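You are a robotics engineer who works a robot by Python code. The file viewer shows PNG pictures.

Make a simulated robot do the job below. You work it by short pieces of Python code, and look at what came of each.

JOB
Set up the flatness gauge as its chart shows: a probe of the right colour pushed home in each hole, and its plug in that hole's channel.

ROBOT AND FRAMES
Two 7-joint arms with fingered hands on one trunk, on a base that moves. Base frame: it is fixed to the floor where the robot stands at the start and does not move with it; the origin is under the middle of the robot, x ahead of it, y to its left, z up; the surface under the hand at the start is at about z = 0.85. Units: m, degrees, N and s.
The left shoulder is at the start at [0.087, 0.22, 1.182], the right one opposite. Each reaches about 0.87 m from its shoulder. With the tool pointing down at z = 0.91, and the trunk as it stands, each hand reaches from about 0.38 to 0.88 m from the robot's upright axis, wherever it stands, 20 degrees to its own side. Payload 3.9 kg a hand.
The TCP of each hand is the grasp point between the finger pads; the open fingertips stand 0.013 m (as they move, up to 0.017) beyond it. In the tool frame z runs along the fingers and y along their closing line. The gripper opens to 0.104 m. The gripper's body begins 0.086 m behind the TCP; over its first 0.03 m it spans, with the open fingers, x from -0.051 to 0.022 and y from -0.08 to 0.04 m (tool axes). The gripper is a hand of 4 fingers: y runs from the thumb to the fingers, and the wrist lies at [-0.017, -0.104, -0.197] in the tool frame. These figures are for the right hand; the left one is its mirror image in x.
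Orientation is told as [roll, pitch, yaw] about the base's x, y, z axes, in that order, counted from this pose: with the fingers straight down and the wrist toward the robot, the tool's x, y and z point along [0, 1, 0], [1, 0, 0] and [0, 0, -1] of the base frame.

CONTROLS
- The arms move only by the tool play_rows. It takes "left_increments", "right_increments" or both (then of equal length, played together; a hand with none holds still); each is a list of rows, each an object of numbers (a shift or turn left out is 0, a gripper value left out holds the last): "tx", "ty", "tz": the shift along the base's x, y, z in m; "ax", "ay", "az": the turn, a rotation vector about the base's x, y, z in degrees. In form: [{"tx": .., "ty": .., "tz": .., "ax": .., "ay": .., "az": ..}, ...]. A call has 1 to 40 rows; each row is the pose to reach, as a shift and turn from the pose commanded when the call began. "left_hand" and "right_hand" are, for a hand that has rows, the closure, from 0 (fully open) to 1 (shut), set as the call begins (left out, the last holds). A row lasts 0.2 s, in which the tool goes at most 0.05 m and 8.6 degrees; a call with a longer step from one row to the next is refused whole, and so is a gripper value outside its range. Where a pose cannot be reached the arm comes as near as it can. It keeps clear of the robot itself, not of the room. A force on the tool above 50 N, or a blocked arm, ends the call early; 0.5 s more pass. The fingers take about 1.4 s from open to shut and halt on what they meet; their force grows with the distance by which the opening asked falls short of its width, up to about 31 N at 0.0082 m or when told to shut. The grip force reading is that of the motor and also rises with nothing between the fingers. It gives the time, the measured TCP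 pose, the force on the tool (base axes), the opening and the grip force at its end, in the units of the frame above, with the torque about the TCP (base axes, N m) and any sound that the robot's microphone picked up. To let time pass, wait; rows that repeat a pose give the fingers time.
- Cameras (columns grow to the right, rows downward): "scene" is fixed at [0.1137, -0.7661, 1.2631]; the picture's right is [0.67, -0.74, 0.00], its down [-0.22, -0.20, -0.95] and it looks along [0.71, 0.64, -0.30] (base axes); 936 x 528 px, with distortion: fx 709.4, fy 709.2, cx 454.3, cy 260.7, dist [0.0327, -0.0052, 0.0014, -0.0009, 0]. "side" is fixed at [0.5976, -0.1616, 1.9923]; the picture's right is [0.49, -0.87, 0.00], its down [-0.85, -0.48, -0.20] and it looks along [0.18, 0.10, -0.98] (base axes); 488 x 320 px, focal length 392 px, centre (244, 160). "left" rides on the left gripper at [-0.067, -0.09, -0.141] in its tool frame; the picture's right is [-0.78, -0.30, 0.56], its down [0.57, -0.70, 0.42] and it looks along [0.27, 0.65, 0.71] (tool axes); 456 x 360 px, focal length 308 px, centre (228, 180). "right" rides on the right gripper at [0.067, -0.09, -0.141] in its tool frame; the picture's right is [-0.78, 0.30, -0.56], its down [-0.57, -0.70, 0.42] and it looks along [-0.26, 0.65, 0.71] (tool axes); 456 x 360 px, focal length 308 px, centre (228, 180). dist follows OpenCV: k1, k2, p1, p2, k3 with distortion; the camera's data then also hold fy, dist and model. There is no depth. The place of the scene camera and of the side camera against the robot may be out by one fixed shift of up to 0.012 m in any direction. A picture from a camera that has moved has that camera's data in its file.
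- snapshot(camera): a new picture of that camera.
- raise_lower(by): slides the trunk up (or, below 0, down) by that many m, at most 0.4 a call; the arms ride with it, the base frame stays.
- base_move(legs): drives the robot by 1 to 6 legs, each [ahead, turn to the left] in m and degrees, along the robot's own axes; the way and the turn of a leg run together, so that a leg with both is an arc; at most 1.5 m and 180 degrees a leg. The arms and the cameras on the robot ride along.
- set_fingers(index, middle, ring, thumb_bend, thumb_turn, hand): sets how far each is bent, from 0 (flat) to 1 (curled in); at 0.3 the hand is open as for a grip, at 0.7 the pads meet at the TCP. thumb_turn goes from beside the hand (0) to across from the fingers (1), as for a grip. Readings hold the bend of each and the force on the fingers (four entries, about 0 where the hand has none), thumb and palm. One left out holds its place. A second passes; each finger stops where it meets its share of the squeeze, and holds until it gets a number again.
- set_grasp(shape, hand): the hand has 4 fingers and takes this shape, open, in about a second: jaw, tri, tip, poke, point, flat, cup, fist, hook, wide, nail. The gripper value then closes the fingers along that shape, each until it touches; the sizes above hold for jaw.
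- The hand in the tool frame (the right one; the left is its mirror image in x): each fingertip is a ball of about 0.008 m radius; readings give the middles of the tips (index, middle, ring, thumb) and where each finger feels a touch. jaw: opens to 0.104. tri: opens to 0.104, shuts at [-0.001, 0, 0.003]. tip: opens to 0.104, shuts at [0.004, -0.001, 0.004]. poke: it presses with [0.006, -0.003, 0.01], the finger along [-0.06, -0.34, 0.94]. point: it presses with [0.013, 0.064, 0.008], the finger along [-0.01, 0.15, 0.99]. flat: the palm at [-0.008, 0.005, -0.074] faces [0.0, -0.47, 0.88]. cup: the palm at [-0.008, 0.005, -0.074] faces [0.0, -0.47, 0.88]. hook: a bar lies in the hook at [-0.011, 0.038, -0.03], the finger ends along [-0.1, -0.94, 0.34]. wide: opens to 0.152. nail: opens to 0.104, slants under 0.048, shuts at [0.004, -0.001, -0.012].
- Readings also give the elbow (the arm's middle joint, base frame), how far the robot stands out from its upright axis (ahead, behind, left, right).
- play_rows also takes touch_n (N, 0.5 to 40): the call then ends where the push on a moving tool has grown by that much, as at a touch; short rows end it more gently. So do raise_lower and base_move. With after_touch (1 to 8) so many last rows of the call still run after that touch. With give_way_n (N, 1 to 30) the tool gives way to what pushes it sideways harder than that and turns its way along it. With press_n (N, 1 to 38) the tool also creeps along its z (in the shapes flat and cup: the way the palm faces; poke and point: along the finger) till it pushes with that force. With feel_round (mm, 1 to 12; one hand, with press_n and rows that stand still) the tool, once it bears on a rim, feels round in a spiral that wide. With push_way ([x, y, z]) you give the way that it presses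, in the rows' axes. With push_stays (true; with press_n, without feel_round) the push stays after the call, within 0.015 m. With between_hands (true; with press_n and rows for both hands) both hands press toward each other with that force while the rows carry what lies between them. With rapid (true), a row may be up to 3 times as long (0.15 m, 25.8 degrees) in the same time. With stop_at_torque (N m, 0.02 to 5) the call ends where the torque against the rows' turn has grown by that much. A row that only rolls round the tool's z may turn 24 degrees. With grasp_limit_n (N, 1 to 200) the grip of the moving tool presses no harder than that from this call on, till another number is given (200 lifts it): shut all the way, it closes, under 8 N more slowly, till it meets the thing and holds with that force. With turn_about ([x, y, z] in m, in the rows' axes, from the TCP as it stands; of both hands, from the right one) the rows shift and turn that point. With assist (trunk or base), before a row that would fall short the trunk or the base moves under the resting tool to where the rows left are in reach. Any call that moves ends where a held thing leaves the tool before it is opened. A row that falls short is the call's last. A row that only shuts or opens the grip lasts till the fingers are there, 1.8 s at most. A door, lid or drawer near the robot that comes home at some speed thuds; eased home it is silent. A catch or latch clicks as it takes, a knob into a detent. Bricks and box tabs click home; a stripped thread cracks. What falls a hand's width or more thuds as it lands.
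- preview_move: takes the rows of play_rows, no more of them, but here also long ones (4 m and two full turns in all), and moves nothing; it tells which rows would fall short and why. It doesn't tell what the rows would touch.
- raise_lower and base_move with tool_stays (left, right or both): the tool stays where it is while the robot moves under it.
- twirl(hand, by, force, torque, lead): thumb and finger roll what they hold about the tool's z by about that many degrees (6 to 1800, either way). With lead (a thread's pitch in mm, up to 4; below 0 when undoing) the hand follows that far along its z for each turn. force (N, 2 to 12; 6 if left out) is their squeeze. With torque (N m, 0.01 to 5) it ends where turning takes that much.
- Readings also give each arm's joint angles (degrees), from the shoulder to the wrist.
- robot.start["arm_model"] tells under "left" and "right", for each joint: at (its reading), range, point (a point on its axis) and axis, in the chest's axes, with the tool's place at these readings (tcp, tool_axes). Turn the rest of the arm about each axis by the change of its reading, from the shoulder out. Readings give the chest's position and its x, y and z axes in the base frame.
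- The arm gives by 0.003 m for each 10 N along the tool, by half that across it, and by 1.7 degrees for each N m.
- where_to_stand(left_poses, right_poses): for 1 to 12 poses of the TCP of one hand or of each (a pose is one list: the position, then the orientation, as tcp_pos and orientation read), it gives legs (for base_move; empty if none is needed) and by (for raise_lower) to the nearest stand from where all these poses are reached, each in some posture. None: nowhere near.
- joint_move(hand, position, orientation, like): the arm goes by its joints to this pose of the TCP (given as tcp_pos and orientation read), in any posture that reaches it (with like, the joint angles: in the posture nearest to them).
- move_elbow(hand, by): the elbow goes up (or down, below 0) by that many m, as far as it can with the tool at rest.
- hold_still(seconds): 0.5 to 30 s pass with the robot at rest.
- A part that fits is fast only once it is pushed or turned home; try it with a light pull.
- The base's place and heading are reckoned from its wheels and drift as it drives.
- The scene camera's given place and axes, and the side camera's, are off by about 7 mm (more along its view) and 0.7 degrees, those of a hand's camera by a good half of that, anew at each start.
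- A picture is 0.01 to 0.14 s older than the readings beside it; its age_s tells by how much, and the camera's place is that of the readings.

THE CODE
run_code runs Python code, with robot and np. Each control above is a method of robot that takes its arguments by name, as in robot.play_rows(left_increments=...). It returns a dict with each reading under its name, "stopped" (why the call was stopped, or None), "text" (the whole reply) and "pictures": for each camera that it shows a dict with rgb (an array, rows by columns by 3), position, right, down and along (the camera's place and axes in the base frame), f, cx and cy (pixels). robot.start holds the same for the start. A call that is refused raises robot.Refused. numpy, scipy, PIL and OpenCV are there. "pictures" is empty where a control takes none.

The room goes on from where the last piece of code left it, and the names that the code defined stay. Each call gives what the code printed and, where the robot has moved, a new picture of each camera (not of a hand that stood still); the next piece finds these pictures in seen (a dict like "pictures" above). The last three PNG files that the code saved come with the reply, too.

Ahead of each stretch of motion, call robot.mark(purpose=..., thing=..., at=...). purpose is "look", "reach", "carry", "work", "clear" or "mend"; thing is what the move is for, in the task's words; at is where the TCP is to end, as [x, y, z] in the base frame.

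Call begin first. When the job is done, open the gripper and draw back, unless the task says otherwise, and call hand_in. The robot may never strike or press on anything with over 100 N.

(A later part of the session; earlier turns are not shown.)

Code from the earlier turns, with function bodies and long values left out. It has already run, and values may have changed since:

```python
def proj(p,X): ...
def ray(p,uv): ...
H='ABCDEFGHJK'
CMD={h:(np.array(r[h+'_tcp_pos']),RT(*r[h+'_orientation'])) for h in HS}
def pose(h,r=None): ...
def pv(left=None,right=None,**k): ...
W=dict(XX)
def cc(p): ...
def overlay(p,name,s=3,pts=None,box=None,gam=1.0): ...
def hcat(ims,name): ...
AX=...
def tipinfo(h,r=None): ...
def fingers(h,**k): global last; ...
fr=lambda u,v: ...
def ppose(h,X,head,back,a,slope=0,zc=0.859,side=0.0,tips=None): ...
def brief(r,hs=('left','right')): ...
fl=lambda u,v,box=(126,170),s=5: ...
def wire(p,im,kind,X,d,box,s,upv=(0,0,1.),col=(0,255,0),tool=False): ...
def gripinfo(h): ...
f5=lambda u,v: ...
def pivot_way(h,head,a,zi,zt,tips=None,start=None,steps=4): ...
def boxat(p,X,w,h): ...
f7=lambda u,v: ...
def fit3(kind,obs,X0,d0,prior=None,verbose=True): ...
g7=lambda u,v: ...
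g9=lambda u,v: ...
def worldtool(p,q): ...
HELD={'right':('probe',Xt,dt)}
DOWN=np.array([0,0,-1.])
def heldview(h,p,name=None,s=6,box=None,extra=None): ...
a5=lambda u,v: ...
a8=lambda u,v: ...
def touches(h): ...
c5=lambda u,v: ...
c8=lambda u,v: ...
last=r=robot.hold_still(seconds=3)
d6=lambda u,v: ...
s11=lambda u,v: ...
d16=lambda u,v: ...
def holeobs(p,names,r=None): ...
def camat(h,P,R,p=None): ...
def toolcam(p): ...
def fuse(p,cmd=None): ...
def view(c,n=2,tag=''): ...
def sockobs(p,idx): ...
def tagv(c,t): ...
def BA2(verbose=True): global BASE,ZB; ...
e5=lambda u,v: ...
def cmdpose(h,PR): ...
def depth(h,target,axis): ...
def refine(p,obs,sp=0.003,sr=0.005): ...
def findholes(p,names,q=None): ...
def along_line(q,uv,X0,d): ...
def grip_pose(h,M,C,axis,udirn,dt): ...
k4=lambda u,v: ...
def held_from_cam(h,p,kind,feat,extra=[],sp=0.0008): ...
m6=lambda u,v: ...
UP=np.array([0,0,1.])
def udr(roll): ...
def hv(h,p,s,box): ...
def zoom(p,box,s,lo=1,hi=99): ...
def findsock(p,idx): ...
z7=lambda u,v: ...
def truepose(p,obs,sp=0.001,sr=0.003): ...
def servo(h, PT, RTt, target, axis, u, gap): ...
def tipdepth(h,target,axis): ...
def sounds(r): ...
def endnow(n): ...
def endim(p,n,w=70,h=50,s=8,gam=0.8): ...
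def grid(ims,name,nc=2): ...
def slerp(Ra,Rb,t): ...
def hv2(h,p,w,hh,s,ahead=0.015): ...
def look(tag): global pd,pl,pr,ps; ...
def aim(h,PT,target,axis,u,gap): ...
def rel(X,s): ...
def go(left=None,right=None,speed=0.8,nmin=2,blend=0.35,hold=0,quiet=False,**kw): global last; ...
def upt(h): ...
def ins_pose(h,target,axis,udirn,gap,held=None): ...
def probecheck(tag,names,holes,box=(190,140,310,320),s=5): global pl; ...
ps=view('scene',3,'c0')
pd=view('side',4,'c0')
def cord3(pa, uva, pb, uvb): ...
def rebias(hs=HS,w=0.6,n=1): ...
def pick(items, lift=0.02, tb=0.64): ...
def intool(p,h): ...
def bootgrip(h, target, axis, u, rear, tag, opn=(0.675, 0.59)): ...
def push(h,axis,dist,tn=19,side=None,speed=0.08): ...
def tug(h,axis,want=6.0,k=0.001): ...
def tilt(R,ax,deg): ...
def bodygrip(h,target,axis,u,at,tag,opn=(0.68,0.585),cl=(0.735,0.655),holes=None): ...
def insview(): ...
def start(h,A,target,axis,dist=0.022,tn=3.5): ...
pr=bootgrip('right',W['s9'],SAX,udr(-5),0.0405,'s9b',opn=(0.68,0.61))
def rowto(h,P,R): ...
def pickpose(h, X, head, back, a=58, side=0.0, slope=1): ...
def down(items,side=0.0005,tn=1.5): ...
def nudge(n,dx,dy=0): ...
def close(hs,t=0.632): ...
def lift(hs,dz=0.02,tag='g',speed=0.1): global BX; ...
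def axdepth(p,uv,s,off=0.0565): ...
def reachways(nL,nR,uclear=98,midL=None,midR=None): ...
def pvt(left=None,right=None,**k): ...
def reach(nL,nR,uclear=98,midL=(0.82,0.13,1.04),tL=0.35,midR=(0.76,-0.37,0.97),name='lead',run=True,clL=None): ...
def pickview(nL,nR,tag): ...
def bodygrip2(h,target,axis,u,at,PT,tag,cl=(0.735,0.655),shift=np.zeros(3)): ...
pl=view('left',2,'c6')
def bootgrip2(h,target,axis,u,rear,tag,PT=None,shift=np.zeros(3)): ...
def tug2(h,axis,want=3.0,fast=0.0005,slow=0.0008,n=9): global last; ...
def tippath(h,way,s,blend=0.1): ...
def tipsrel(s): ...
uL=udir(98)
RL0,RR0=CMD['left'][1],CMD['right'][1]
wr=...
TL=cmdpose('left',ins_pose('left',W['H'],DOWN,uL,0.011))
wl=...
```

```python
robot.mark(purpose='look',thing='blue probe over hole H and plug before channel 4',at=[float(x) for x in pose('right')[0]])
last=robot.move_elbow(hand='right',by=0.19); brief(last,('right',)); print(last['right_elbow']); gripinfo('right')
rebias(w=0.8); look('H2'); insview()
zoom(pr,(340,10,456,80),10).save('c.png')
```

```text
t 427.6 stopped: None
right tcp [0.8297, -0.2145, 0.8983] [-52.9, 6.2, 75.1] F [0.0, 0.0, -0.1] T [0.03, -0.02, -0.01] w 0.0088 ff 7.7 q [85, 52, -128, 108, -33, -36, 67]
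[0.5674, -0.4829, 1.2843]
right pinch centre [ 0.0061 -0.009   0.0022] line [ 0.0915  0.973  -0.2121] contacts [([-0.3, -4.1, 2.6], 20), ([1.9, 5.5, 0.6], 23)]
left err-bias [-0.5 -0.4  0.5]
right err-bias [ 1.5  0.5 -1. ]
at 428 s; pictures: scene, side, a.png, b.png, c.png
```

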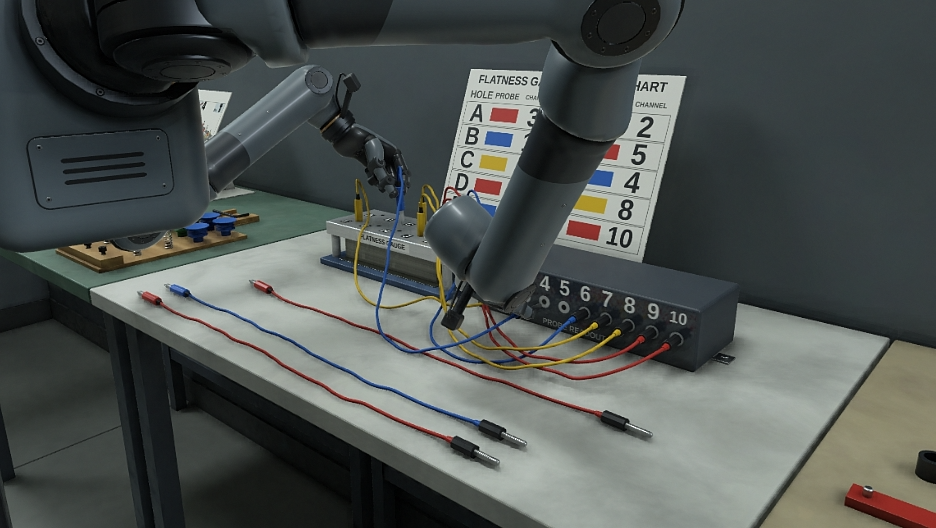

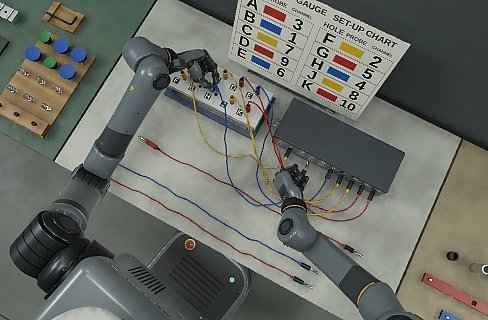

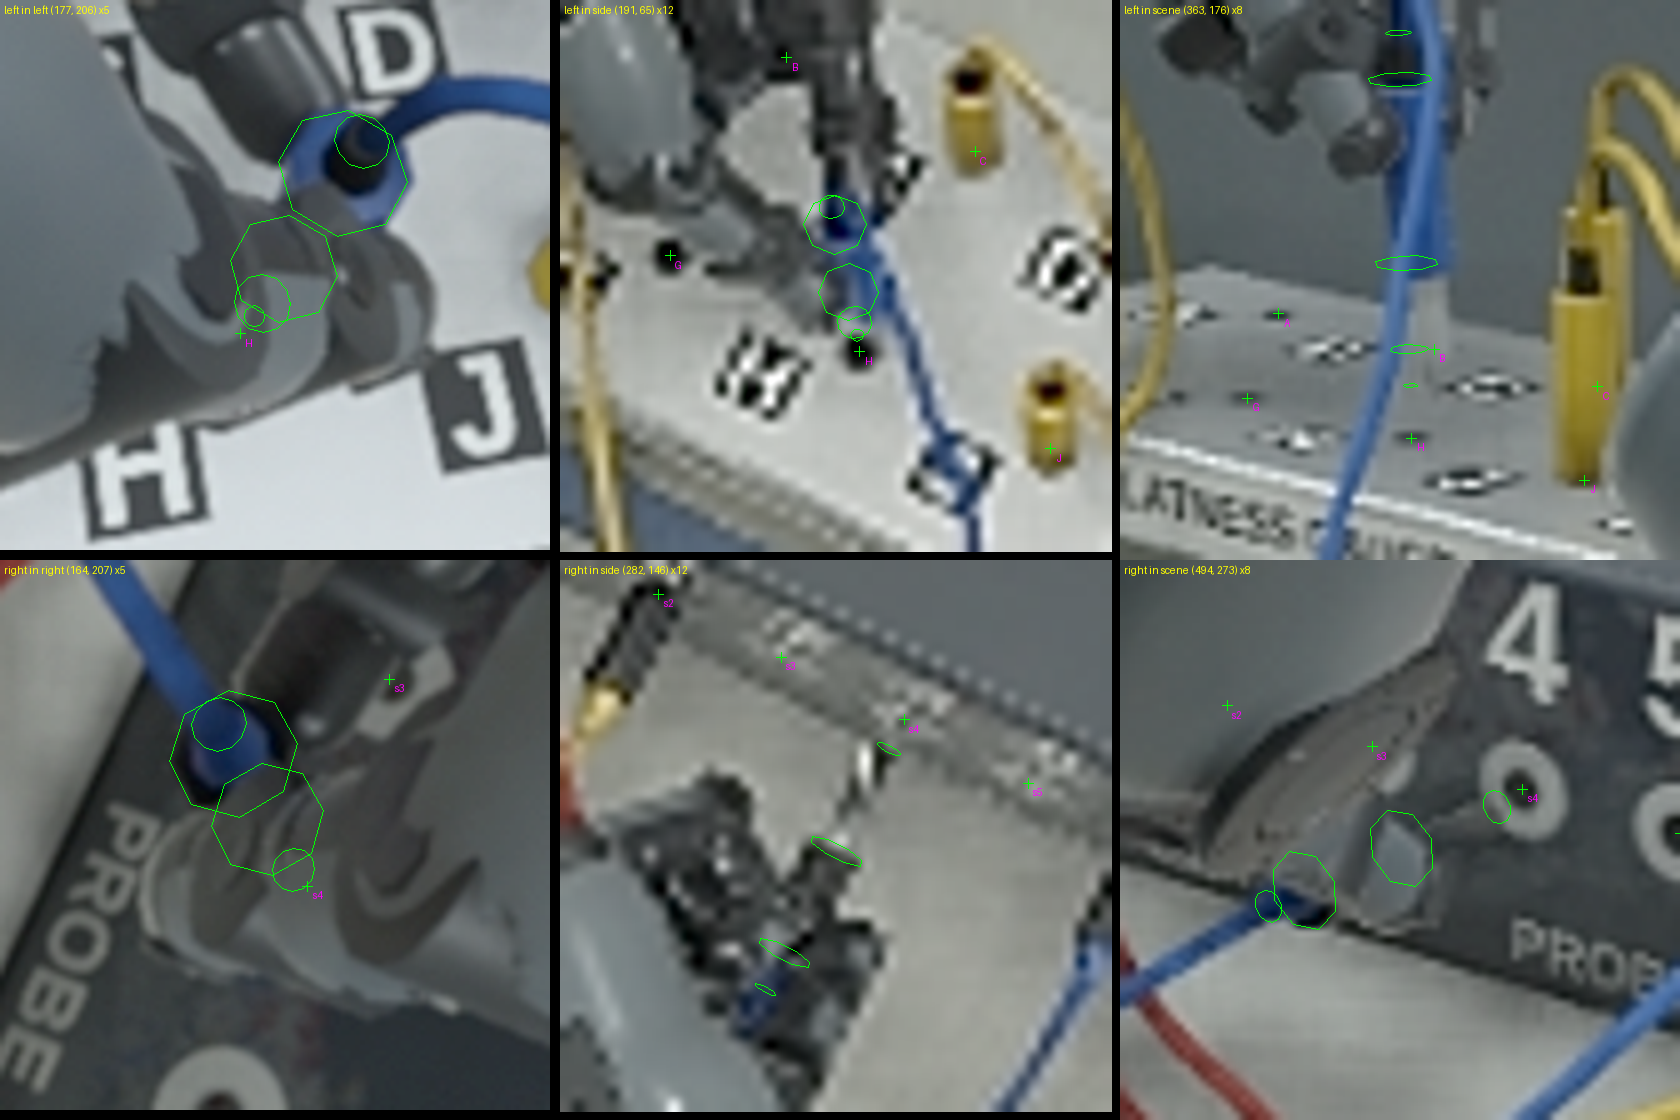

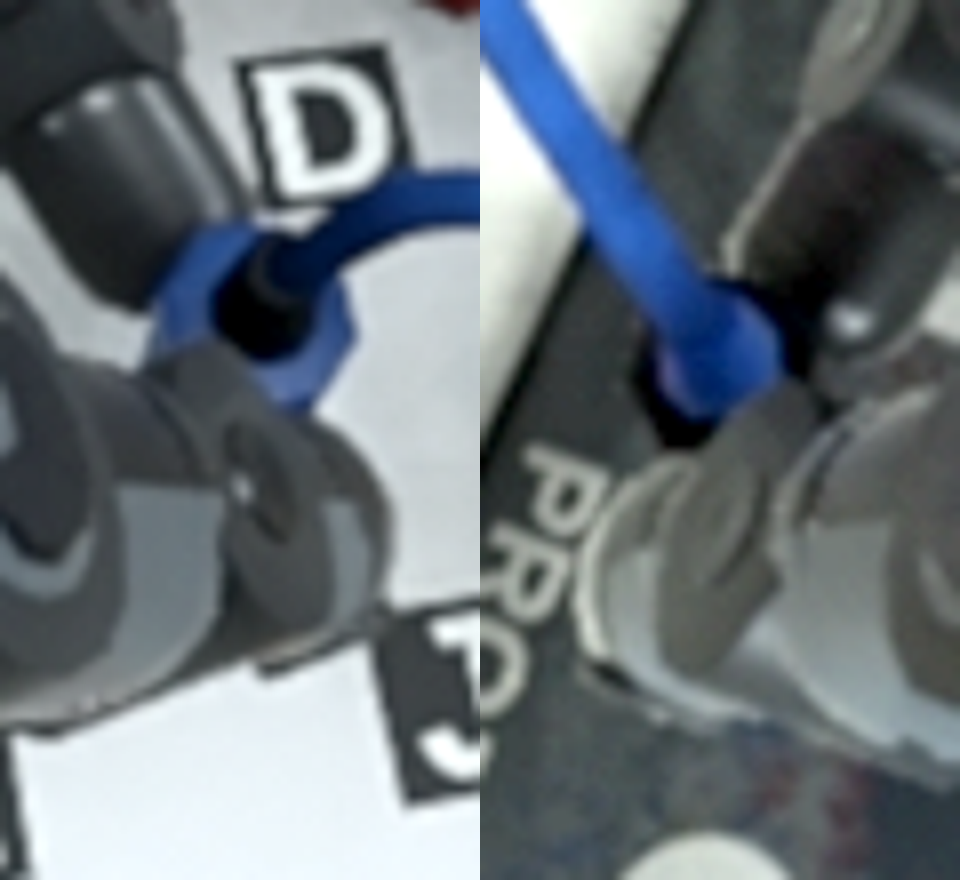

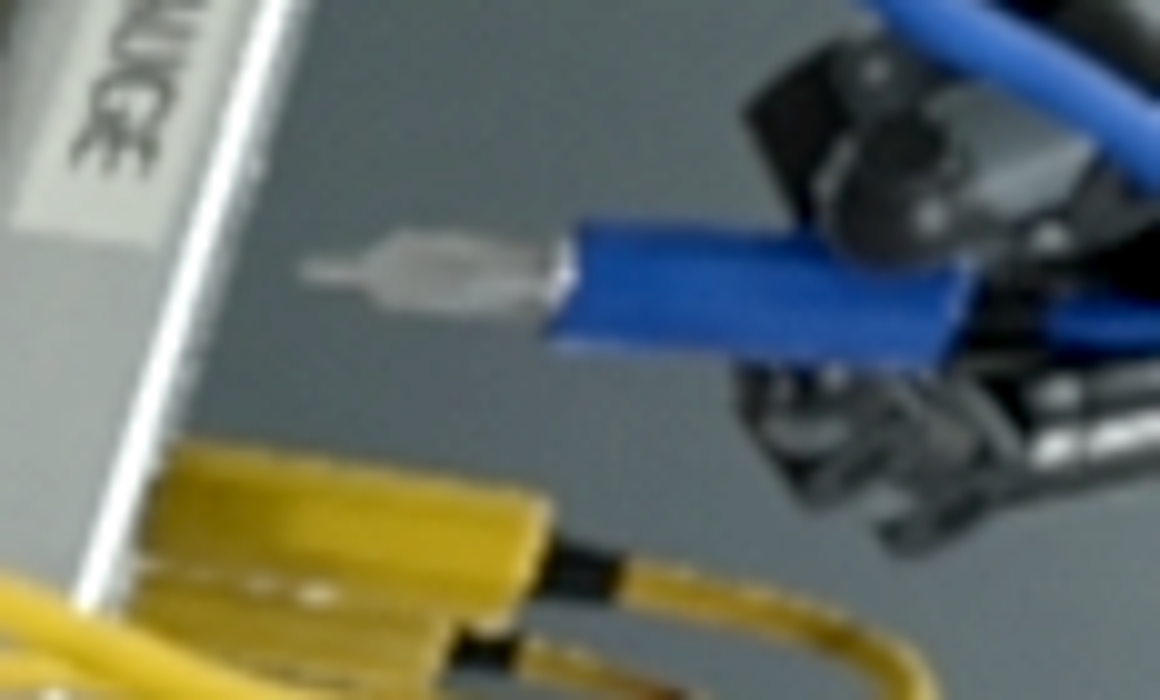

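```python
print(proj(cc(pr),W['J']+UP*0.04),proj(cc(pr),W['J']),proj(cc(pr),W['J']+UP*0.05))
grid([zoom(ps,(385,180,420,235),14),zoom(ps,(525,288,555,318),18),zoom(pd,(298,152,320,178),24)],'a.png',3)
```

```text
[[390.6579  66.5597]] [[353.1091  60.3571]] [[400.4343  68.1746]]
at 428 s; pictures: a.png
```

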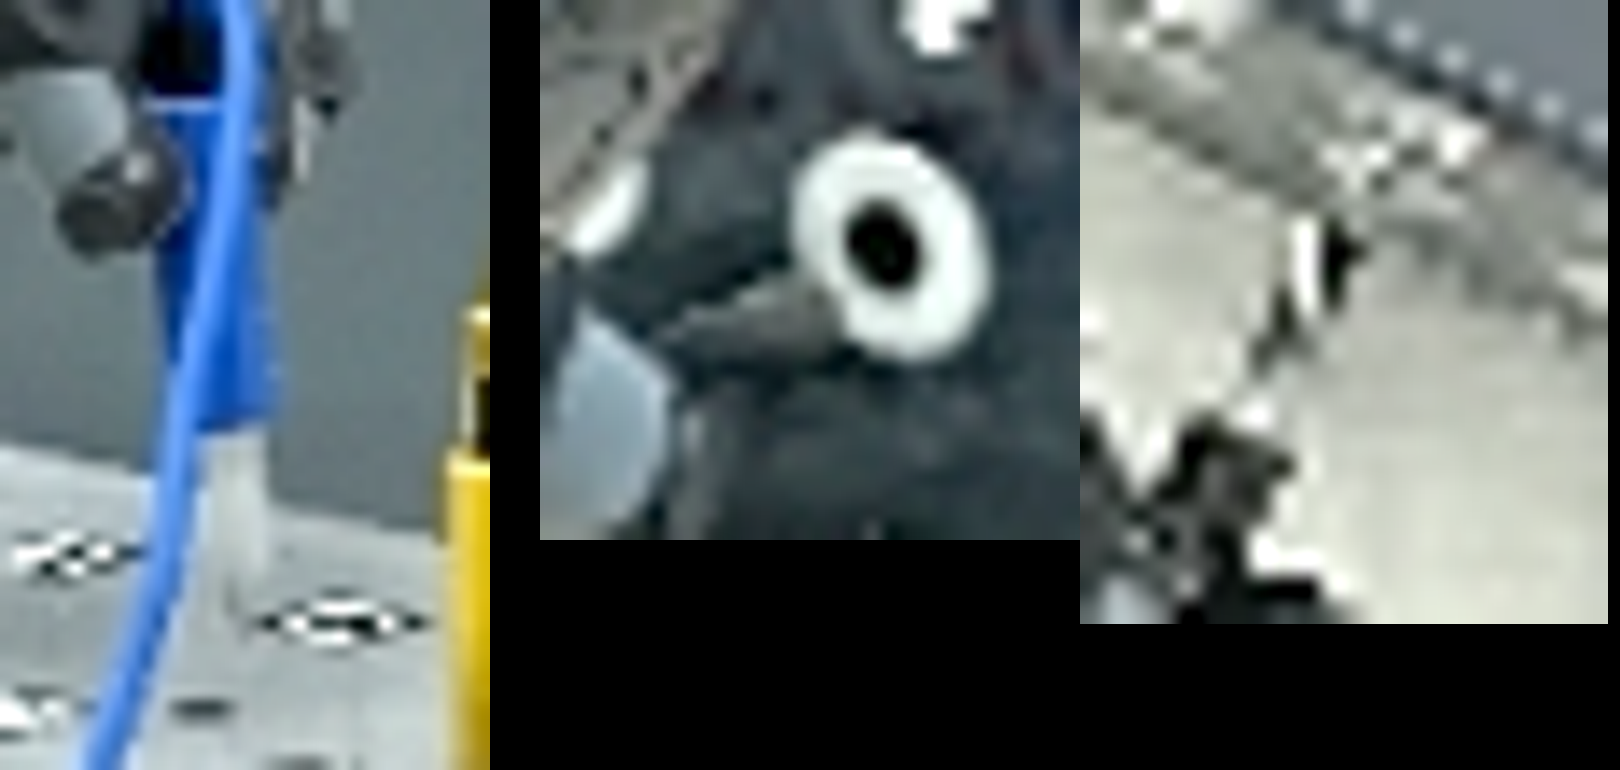

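```python
held_from_cam('left',pl,'probe',[('rear',(246.3,240.3),1.0),('boot',(249.6,234),1.0)],extra=[(intool(ps,'left'),'rear',(399.3,187.4),1.0),(intool(ps,'left'),'front',(401.1,209.9),0.8),(intool(ps,'left'),'tip',(402.1,224.9),0.8),(intool(pr,'left'),'tip',(369,37.6),1.0),(intool(pr,'left'),'front',(395.4,38.9),1.0),(intool(pr,'left'),'rear',(433.5,40.7),1.2)],sp=0.002)
AL=aim('left',tagv('left','H2')['pose'],W['H'],DOWN,uL,0.003)
hcat([hv2('left',pl,100,100,5,0.025),hv2('left',pd,40,40,14),hv2('left',ps,60,70,8,0.025)],'a.png')
```

```text
probe [-0.0006 -0.0024  0.0129] [0.5567 0.3028 0.7735] [ 0.1 -0.4 -0.2  0.7 -0.6 -0.6 -0.2 -0.2  0.5  0.1  1.  -0.4 -0.8  0.  -0.3  0.8  0.5 -0.5 -0.2]
pinch along -12.9 off [ 2.  -1.1 -1. ] tilt 54.3
left tip gap 10.5 off [ 3.  -4.8  0. ] axis err 4.0 move [-0.5  1.7 -7.1] true-cmd [ 3.  -4.1 -3.4]
at 428 s; pictures: a.png
```

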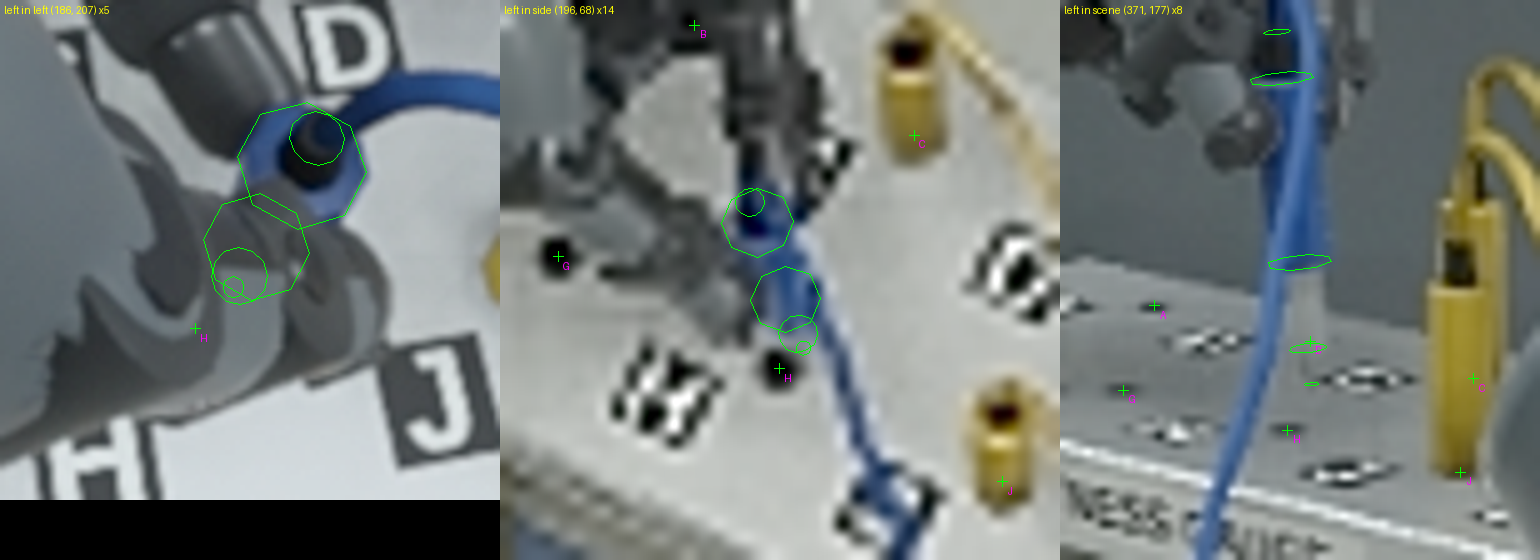

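```python
from scipy.optimize import least_squares
def tri(obs,X0):
    f=lambda X: np.concatenate([(proj(q,X)[0]-np.array(uv)) for q,uv in obs]); s=least_squares(f,X0); return s.x,np.round(s.fun,1)
for nm,a,b in [('tip',(402.1,224.9),(369,37.6)),('front',(401.1,209.9),(395.4,38.9)),('rear',(399.3,187.4),(433.5,40.7))]:
    X,res=tri([(cc(ps),a),(cc(pr),b)],W['H']); print(nm,np.round(1000*(X-W['H']),1),res)
print(np.degrees(np.arccos(ray(cc(ps),(402,224))@ray(cc(pr),(369,37))/np.linalg.norm(ray(cc(ps),(402,224)))/np.linalg.norm(ray(cc(pr),(369,37))))))
kind,Xt,dt=HELD['left']; P,R=tagv('left','H2')['pose']
for k in ('tip','front','rear'): print(k,np.round(1000*(P+R@(Xt+dt*AX['probe'][k])-W['H']),1))
print('J top left cam',proj(cc(pl),W['J']+UP*0.04),'D top',proj(cc(pl),W['D']+UP*0.04),'E',proj(cc(pl),W['E']+UP*0.04))
box=(255,150,365,280); im=overlay(pl,None,7,pts={k:W[k] for k in H},box=box,gam=0.7)
for n in 'JDE': wire(pl,im,'probe',W[n]+UP*0.02,DOWN,box,7,upv=(1,0,0))
hcat([im,zoom(pd,(205,78,225,102),32)],'a.png')
```

```text
tip [ 6.4 -0.7  9.6] [ 0.2 -0.1 -0.1 -0.2]
front [-0.2 -5.8 38.1] [ 0. -0. -0. -0.]
rear [-3.  -4.4 76.9] [-0.6  0.2  0.1  0.4]
17.058708909134154
tip [ 3.  -4.8 10.5]
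front [ 1.8 -3.3 37.5]
rear [ 0.1 -1.1 77.4]
J top left cam [[307.7595 247.1904]] D top [[284.6354 173.5855]] E [[345.2544 167.6892]]
at 428 s; pictures: a.png
```

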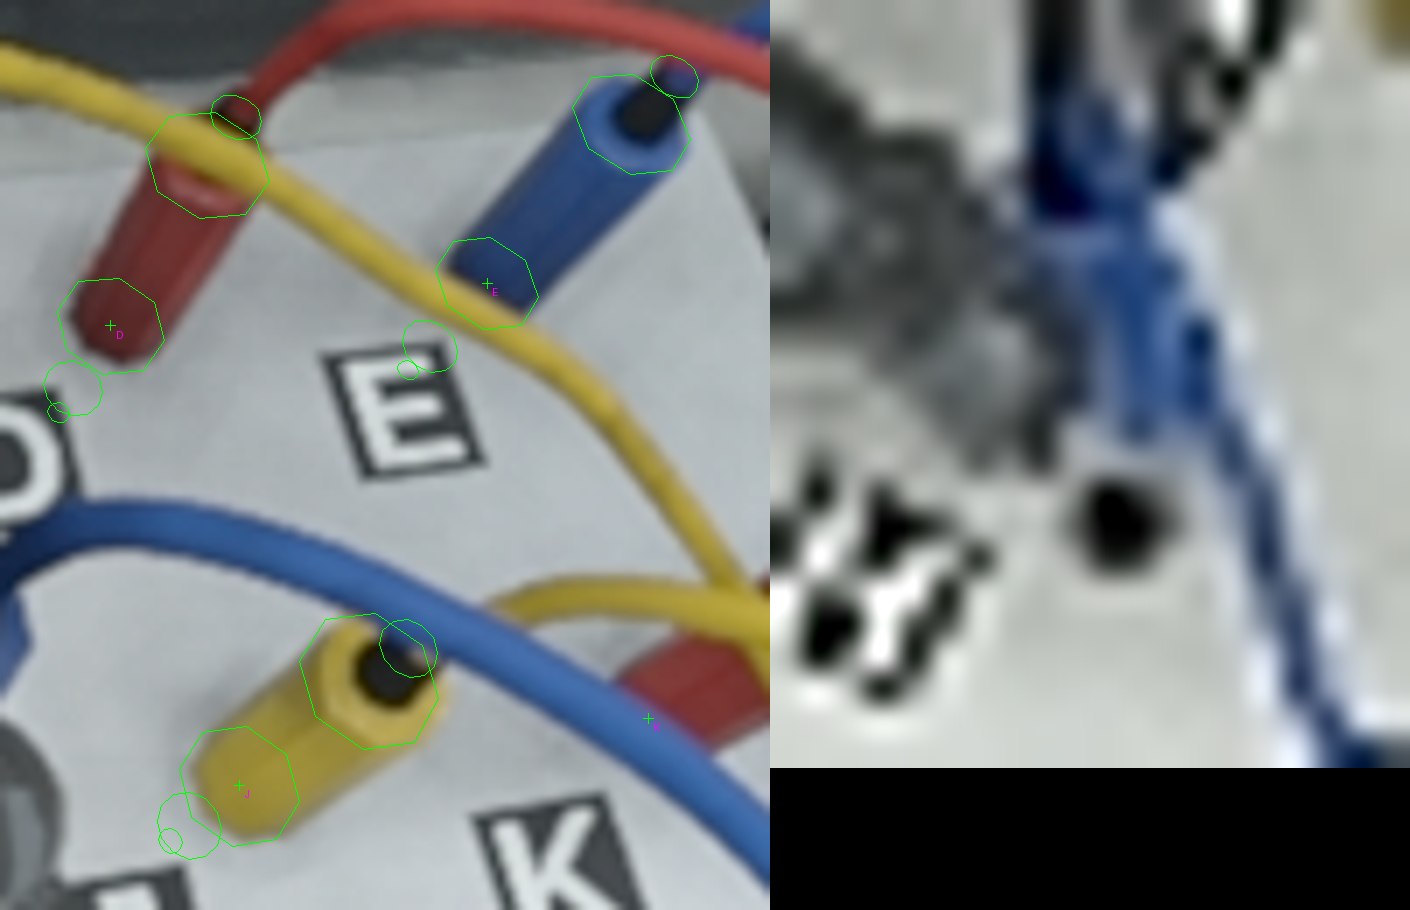

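```python
A=(AL[0]+np.array([-0.0005,-0.0006,0.001]),AL[1])
robot.mark(purpose='work',thing='blue probe into hole H',at=[float(x) for x in A[0]+DOWN*0.03])
r=start('left',A,W['H'],DOWN,dist=0.026,tn=5.0); print(r['left_wrist_force'],r['left_bend'])
look('H3'); hcat([zoom(pl,(200,190,300,310),5),hv2('left',ps,60,70,8,0.025),zoom(pr,(340,10,456,80),6)],'a.png')
```

```text
t 430.1 stopped: None
left tcp [0.9139, 0.1139, 0.9652] [-36.0, 17.7, 6.6] F [0.4, -0.2, 1.6] T [0.0, -0.01, 0.02] w 0.0086 ff 13.3 q [12, 25, 7, 106, 44, -86, 42]
tip in by 20.7 mm, off [-0.8  0.4  0. ]
[13.1, 0.0, 0.0, 0.0, 13.0, 0.0]
left pinch centre [-0.0056 -0.008   0.002 ] line [-0.1298  0.9604 -0.2466] contacts [([0.3, -3.9, 2.8], 22), ([-2.2, 5.5, -0.4], 17)]
[0.4, -0.2, 1.6] [0.73, 1.0, 1.0, 0.69, 0.98]
at 430 s; pictures: scene, left, side, a.png
```

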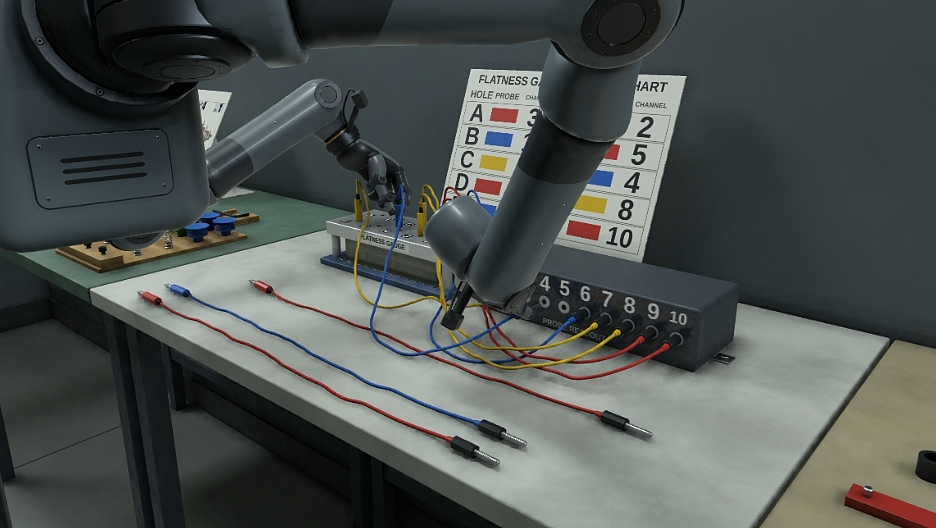

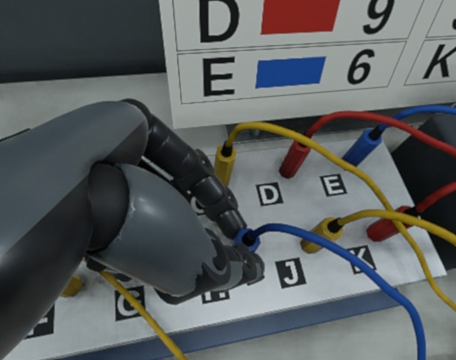

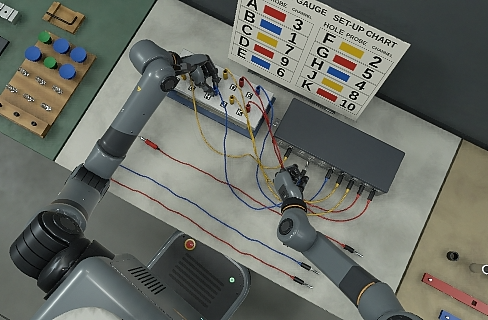

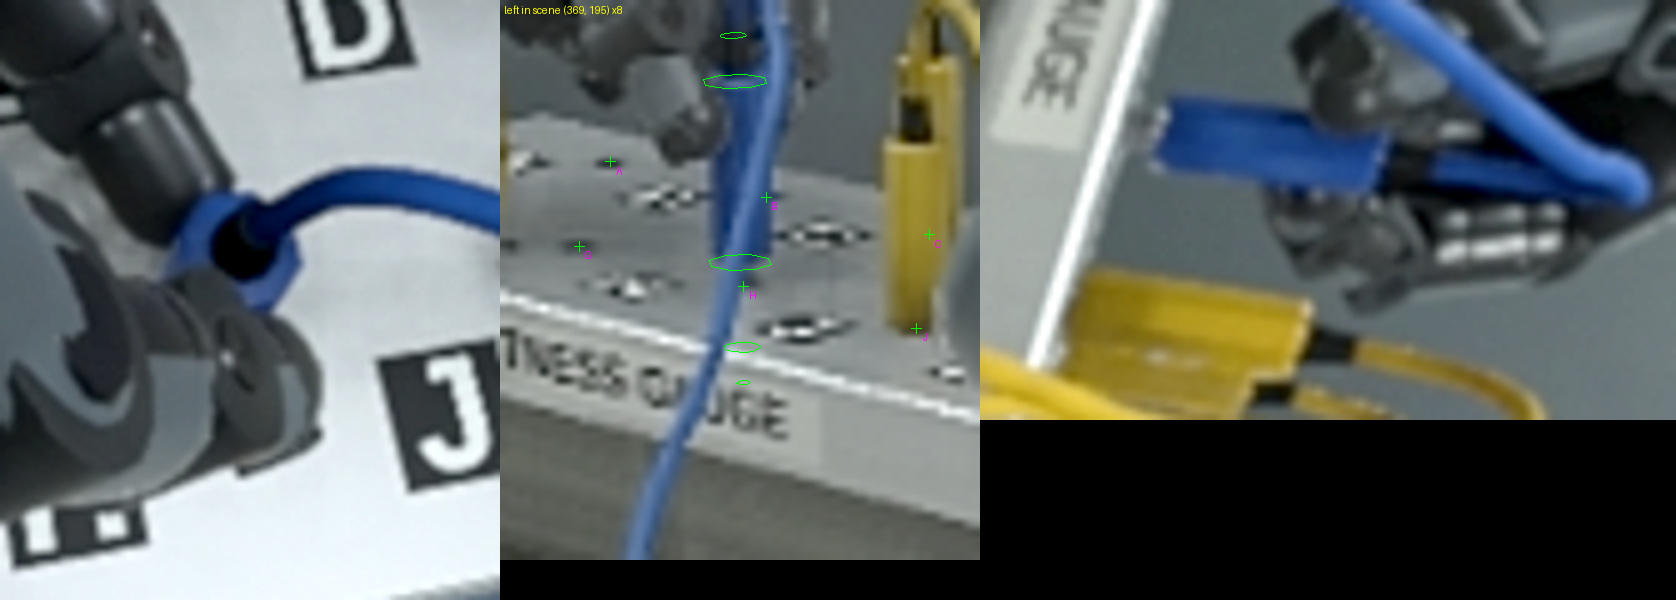

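```python
r=push('left',DOWN,0.016,tn=11.5,side=-uL*0.0006); depth('left',W['H'],DOWN); print(r['left_bend'])
look('H4'); hcat([zoom(pl,(200,190,300,310),5),hv2('left',ps,60,70,8,0.025),zoom(pr,(340,10,456,80),6)],'a.png')
```

```text
t 431.7 stopped: None
left tcp [0.9149, 0.1164, 0.9531] [-36.1, 17.3, 6.8] F [5.3, 4.0, 9.2] T [-0.07, 0.01, 0.03] w 0.0086 ff 16.0 q [12, 24, 6, 105, 43, -84, 42]
[19.0, 0.0, 0.0, 0.0, 13.2, 0.1] cmd [  0.1  -0.6 -16. ] moved [  1.    2.5 -12.1]
left pinch centre [-0.008  -0.0103  0.0018] line [ 0.0553  0.9873 -0.1489] contacts [([-0.6, -2.6, 3.4], 44), ([-0.7, 4.7, -1.2], 13)]
tip in by 32.8 mm, off [0.6 2.8 0. ]
[0.73, 1.0, 1.0, 0.6, 0.95]
at 432 s; pictures: scene, left, side, a.png
```

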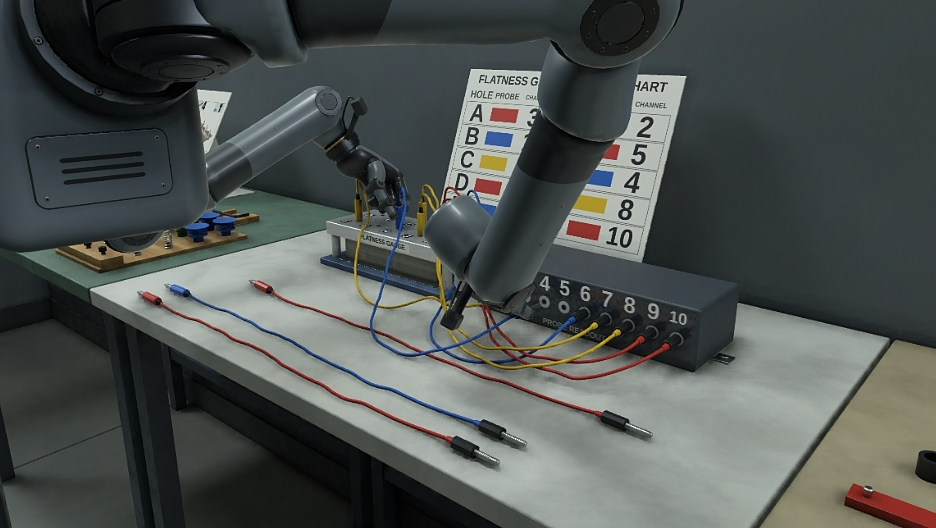

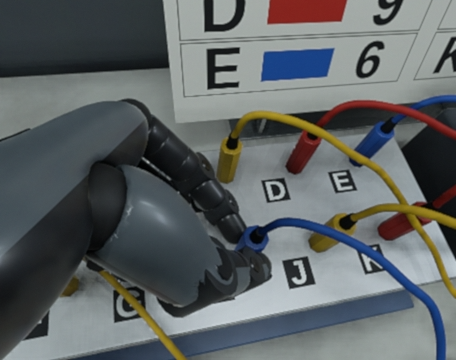

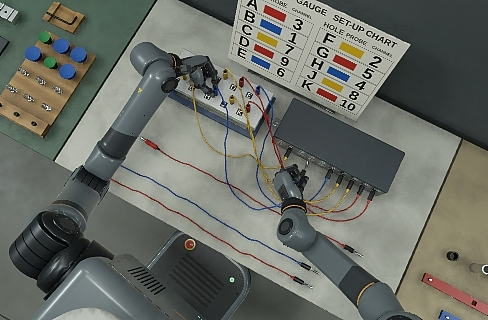

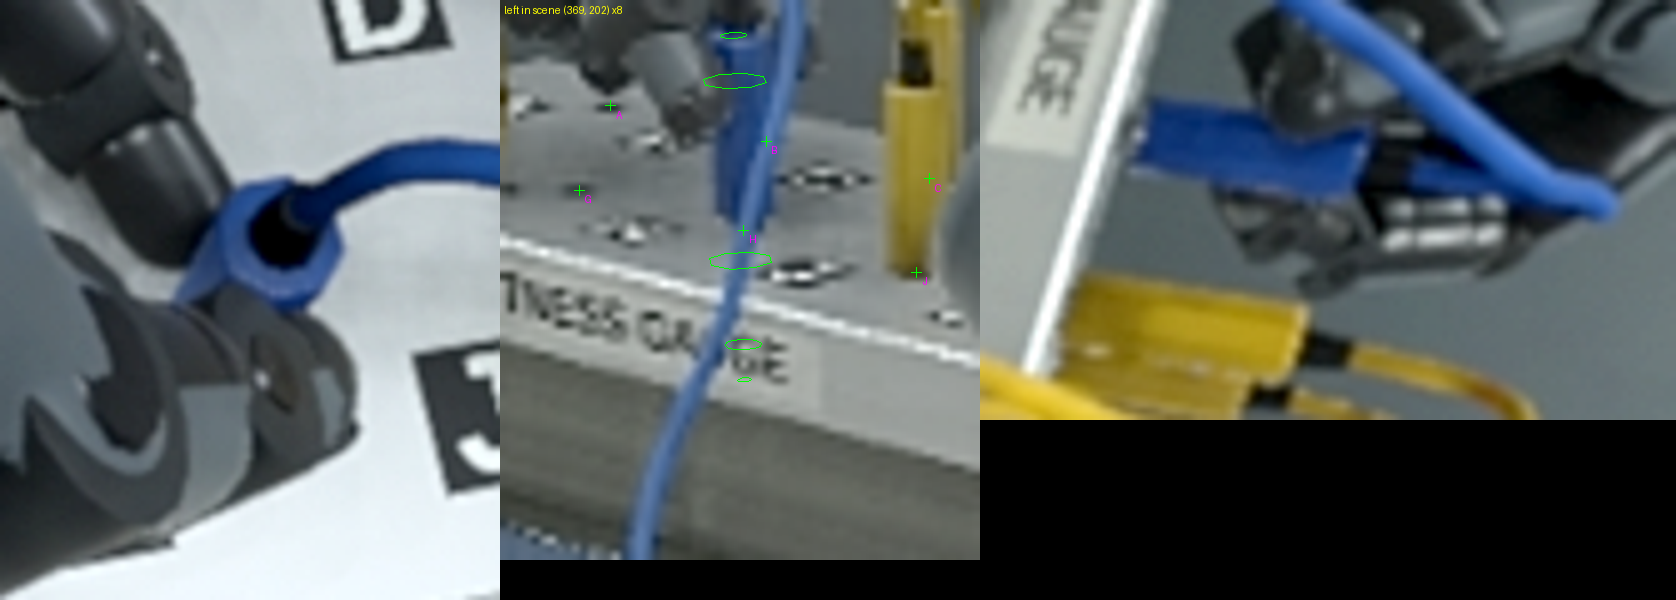

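```python
P0,R0=CMD['left']
go(left=[(P0+np.array([0.0015,0.001,0.004]),R0)],speed=0.15,quiet=True)
fingers('left',index=0.68,thumb_bend=0.585,thumb_turn=0.95); rebias(('left',),0.7)
look('H5'); box=(200,150,365,300); im=overlay(pl,None,6,pts={k:W[k] for k in H},box=box,gam=0.7)
for n in 'HJCD': wire(pl,im,'probe',W[n]+UP*0.02,DOWN,box,6,upv=(1,0,0))
box=(380,190,430,245); im2=overlay(ps,None,12,pts={k:W[k] for k in H},box=box,gam=0.7)
for n in 'HJ': wire(ps,im2,'probe',W[n]+UP*0.02,DOWN,box,12,upv=(1,0,0))
hcat([im,im2],'a.png')
```

```text
left w 0.0234 ff 0.1 bend [0.66, 1.0, 1.0, 0.58, 0.96] F [0.3, 0.7, 0.0] stopped None
left index [0.9292 0.1056 0.9475] thumb [0.8929 0.1034 0.9594] tool [-0.008   0.0121  0.0041] [-0.0066 -0.0261  0.0028] forces [0.0, 0.0, 0.1, 0.1, 0.0, 0.0] {}
left err-bias [ 0.8  0.  -2.1]
at 433 s; pictures: scene, left, side, a.png
```

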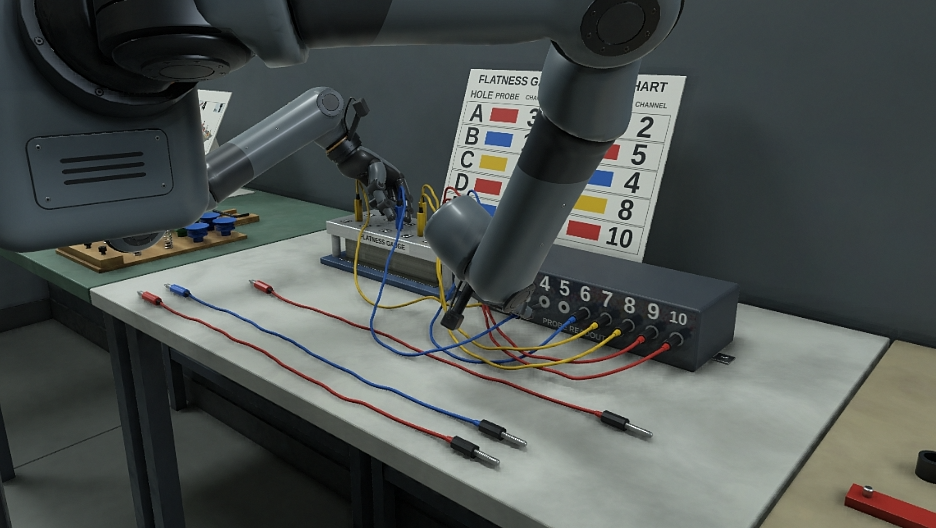

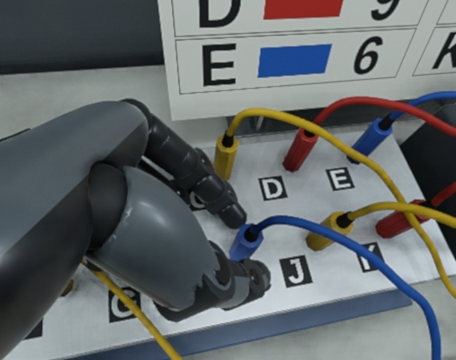

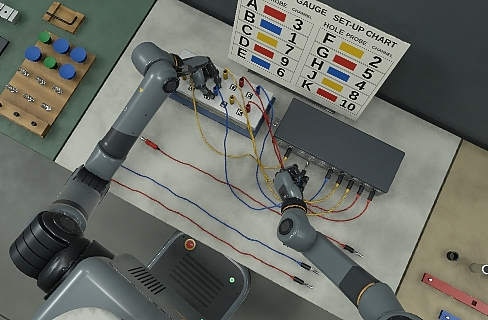

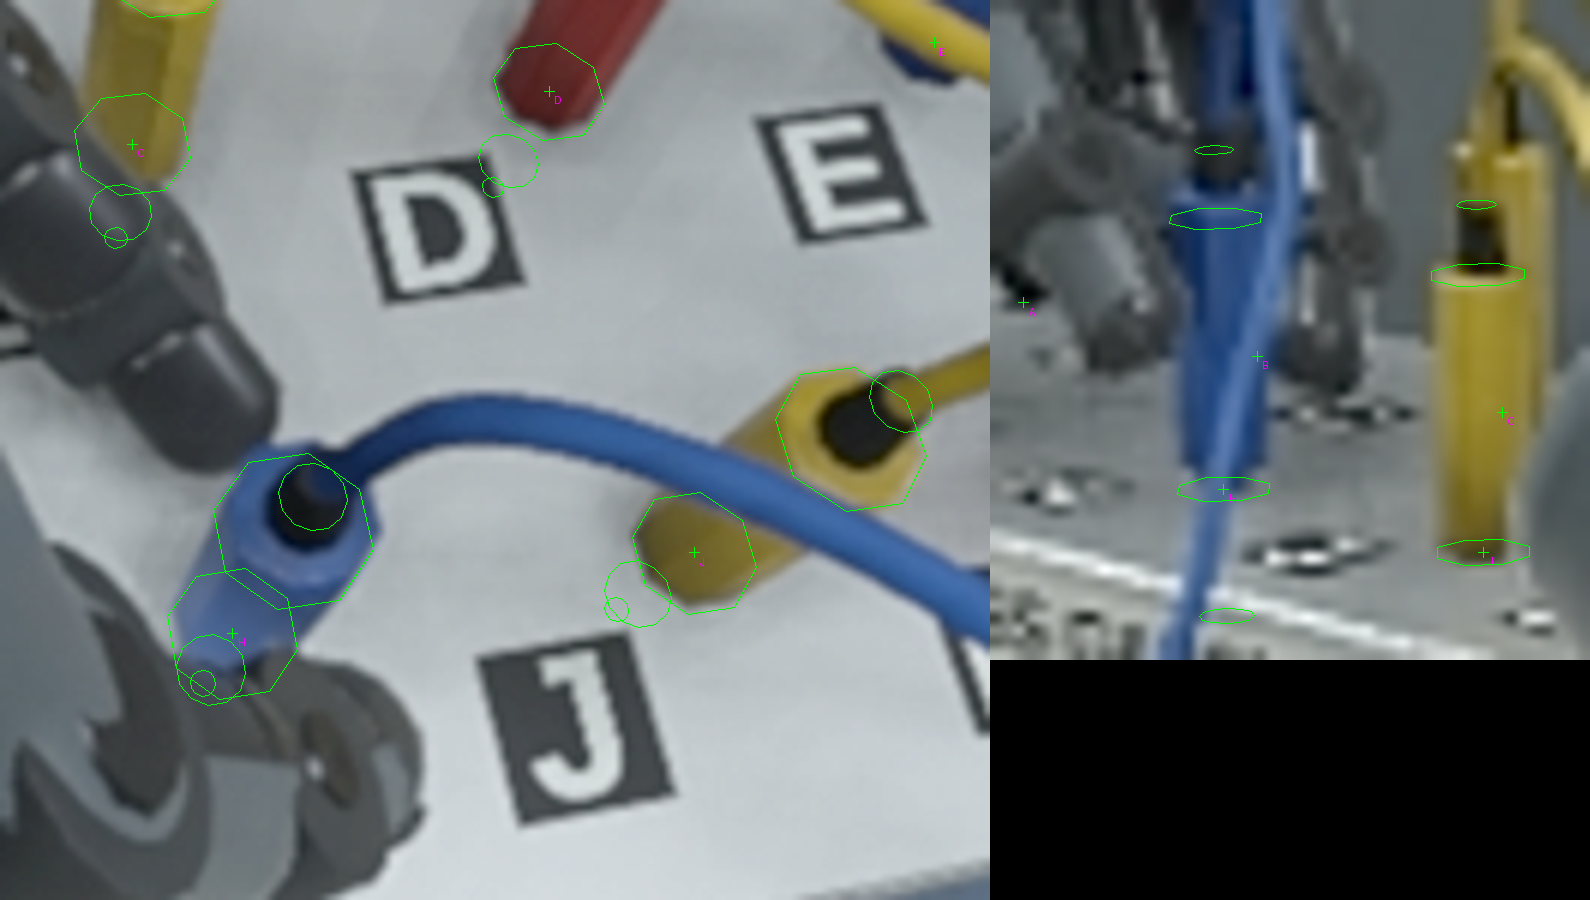

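```python
robot.mark(purpose='work',thing='blue probe into hole H',at=[0.913,0.113,0.96])
PT=tagv('left','H5')['pose']; PT=(PT[0]+np.array([0,0,0.001]),PT[1])
p=bodygrip2('left',W['H'],DOWN,uL,0.033,PT,'H6',shift=np.array([0,-0.0004,0])); zoom(p,(200,190,300,310),6).save('a.png'); print(last['left_wrist_force'])
```

```text
move [-1.3 -0.3 10.4] [  5.8 -17.3   0.6]
left w 0.009 ff 15.5 bend [0.71, 1.0, 1.0, 0.65, 0.97] F [-1.7, -0.7, 0.5] stopped None
left index [0.9193 0.1077 0.9654] thumb [0.8972 0.105  0.9628] tool [-0.0075  0.0053  0.0015] [-0.0059 -0.017   0.0036] forces [14.6, 0.0, 0.0, 0.0, 16.0, 0.0] {'left_touch': [[-0.008, 0.0011, 0.0016], None, None, [-0.0072, -0.0117, 0.0037]]}
left pinch centre [-0.0067 -0.0059  0.0026] line [-0.0713  0.9931 -0.0935] contacts [([-0.5, -4.2, 0.1], 12), ([-1.3, 5.3, 0.1], 12)]
0 along,side,up [-35.1 -10.3   1.2]
3 along,side,up [-32.5  12.    1.5]
[-1.7, -0.7, 0.5]
at 436 s; pictures: scene, left, side, a.png
```

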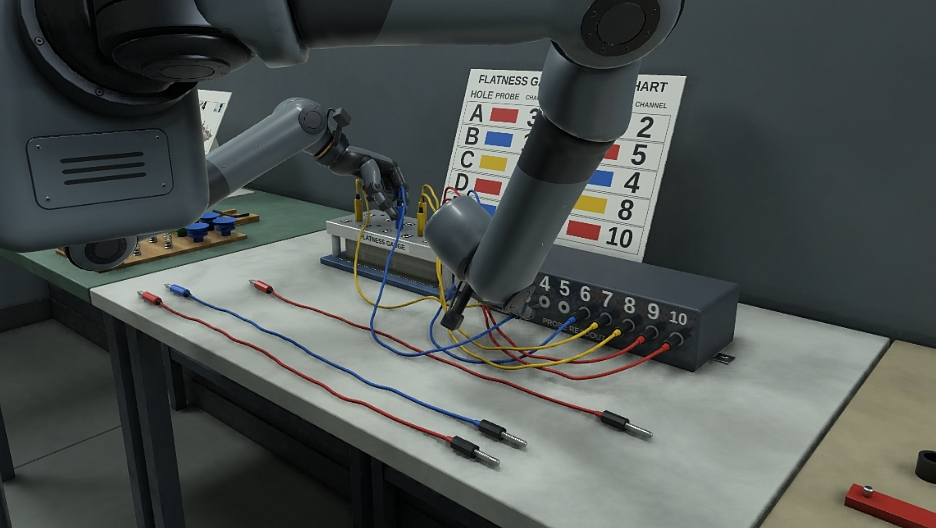

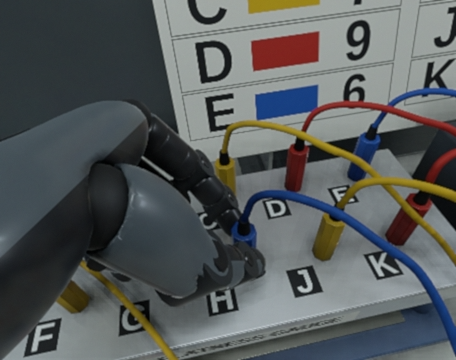

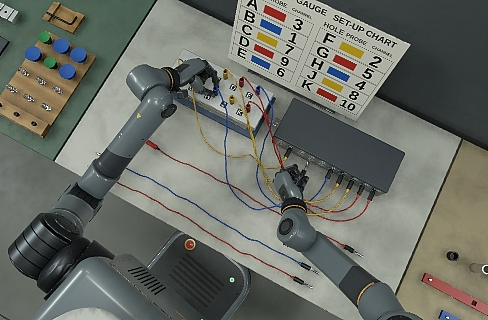

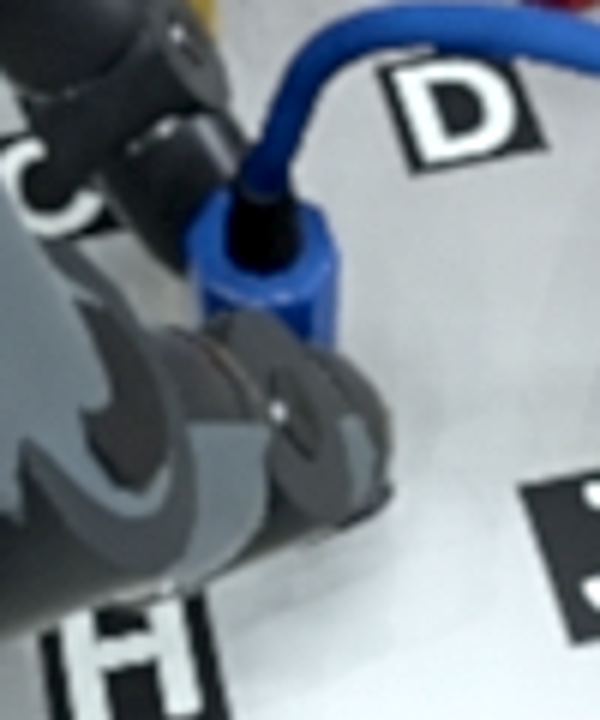

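```python
r=push('left',DOWN,0.018,tn=14,side=-uL*0.0018+np.array([-0.0008,0,0]))
def pview(tag,names,box=(200,150,365,300),sb=None):
    look(tag); im=overlay(pl,None,5,pts={k:W[k] for k in H},box=box,gam=0.7)
    for n in names: wire(pl,im,'probe',W[n]+UP*0.02,DOWN,box,5,upv=(1,0,0))
    sb=sb or boxat(ps,W[names[0]]+UP*0.025+np.array([0,-0.015,0]),55,55); im2=overlay(ps,None,13,pts={k:W[k] for k in H},box=sb,gam=0.7)
    for n in names: wire(ps,im2,'probe',W[n]+UP*0.02,DOWN,sb,13,upv=(1,0,0))
    hcat([im,im2],'a.png')
pview('H7','HJ')
```

```text
t 438.1 stopped: stopped in row 6 (left hand): the force on the tool changed by as much as was asked; the commanded pose now lies on the row's line, as far along as the tool got
left tcp [0.9161, 0.1144, 0.957] [-32.2, -0.5, 7.6] F [3.9, 2.9, 2.6] T [-0.01, 0.07, 0.06] w 0.0096 ff 10.3 q [2, 22, 3, 114, 32, -69, 36]
  | heard: snap
[11.7, 0.0, 0.0, 0.0, 7.7, 0.0] cmd [-0.4 -1.4 -4.1] moved [ 3.   0.3 -5.7]
left pinch centre [-0.0062 -0.0089  0.0024] line [-0.0767  0.993  -0.0895] contacts [([-0.3, -4.2, 0.3], 9), ([-1.1, 5.0, 0.8], 16)]
at 438 s; pictures: scene, left, side, a.png
```

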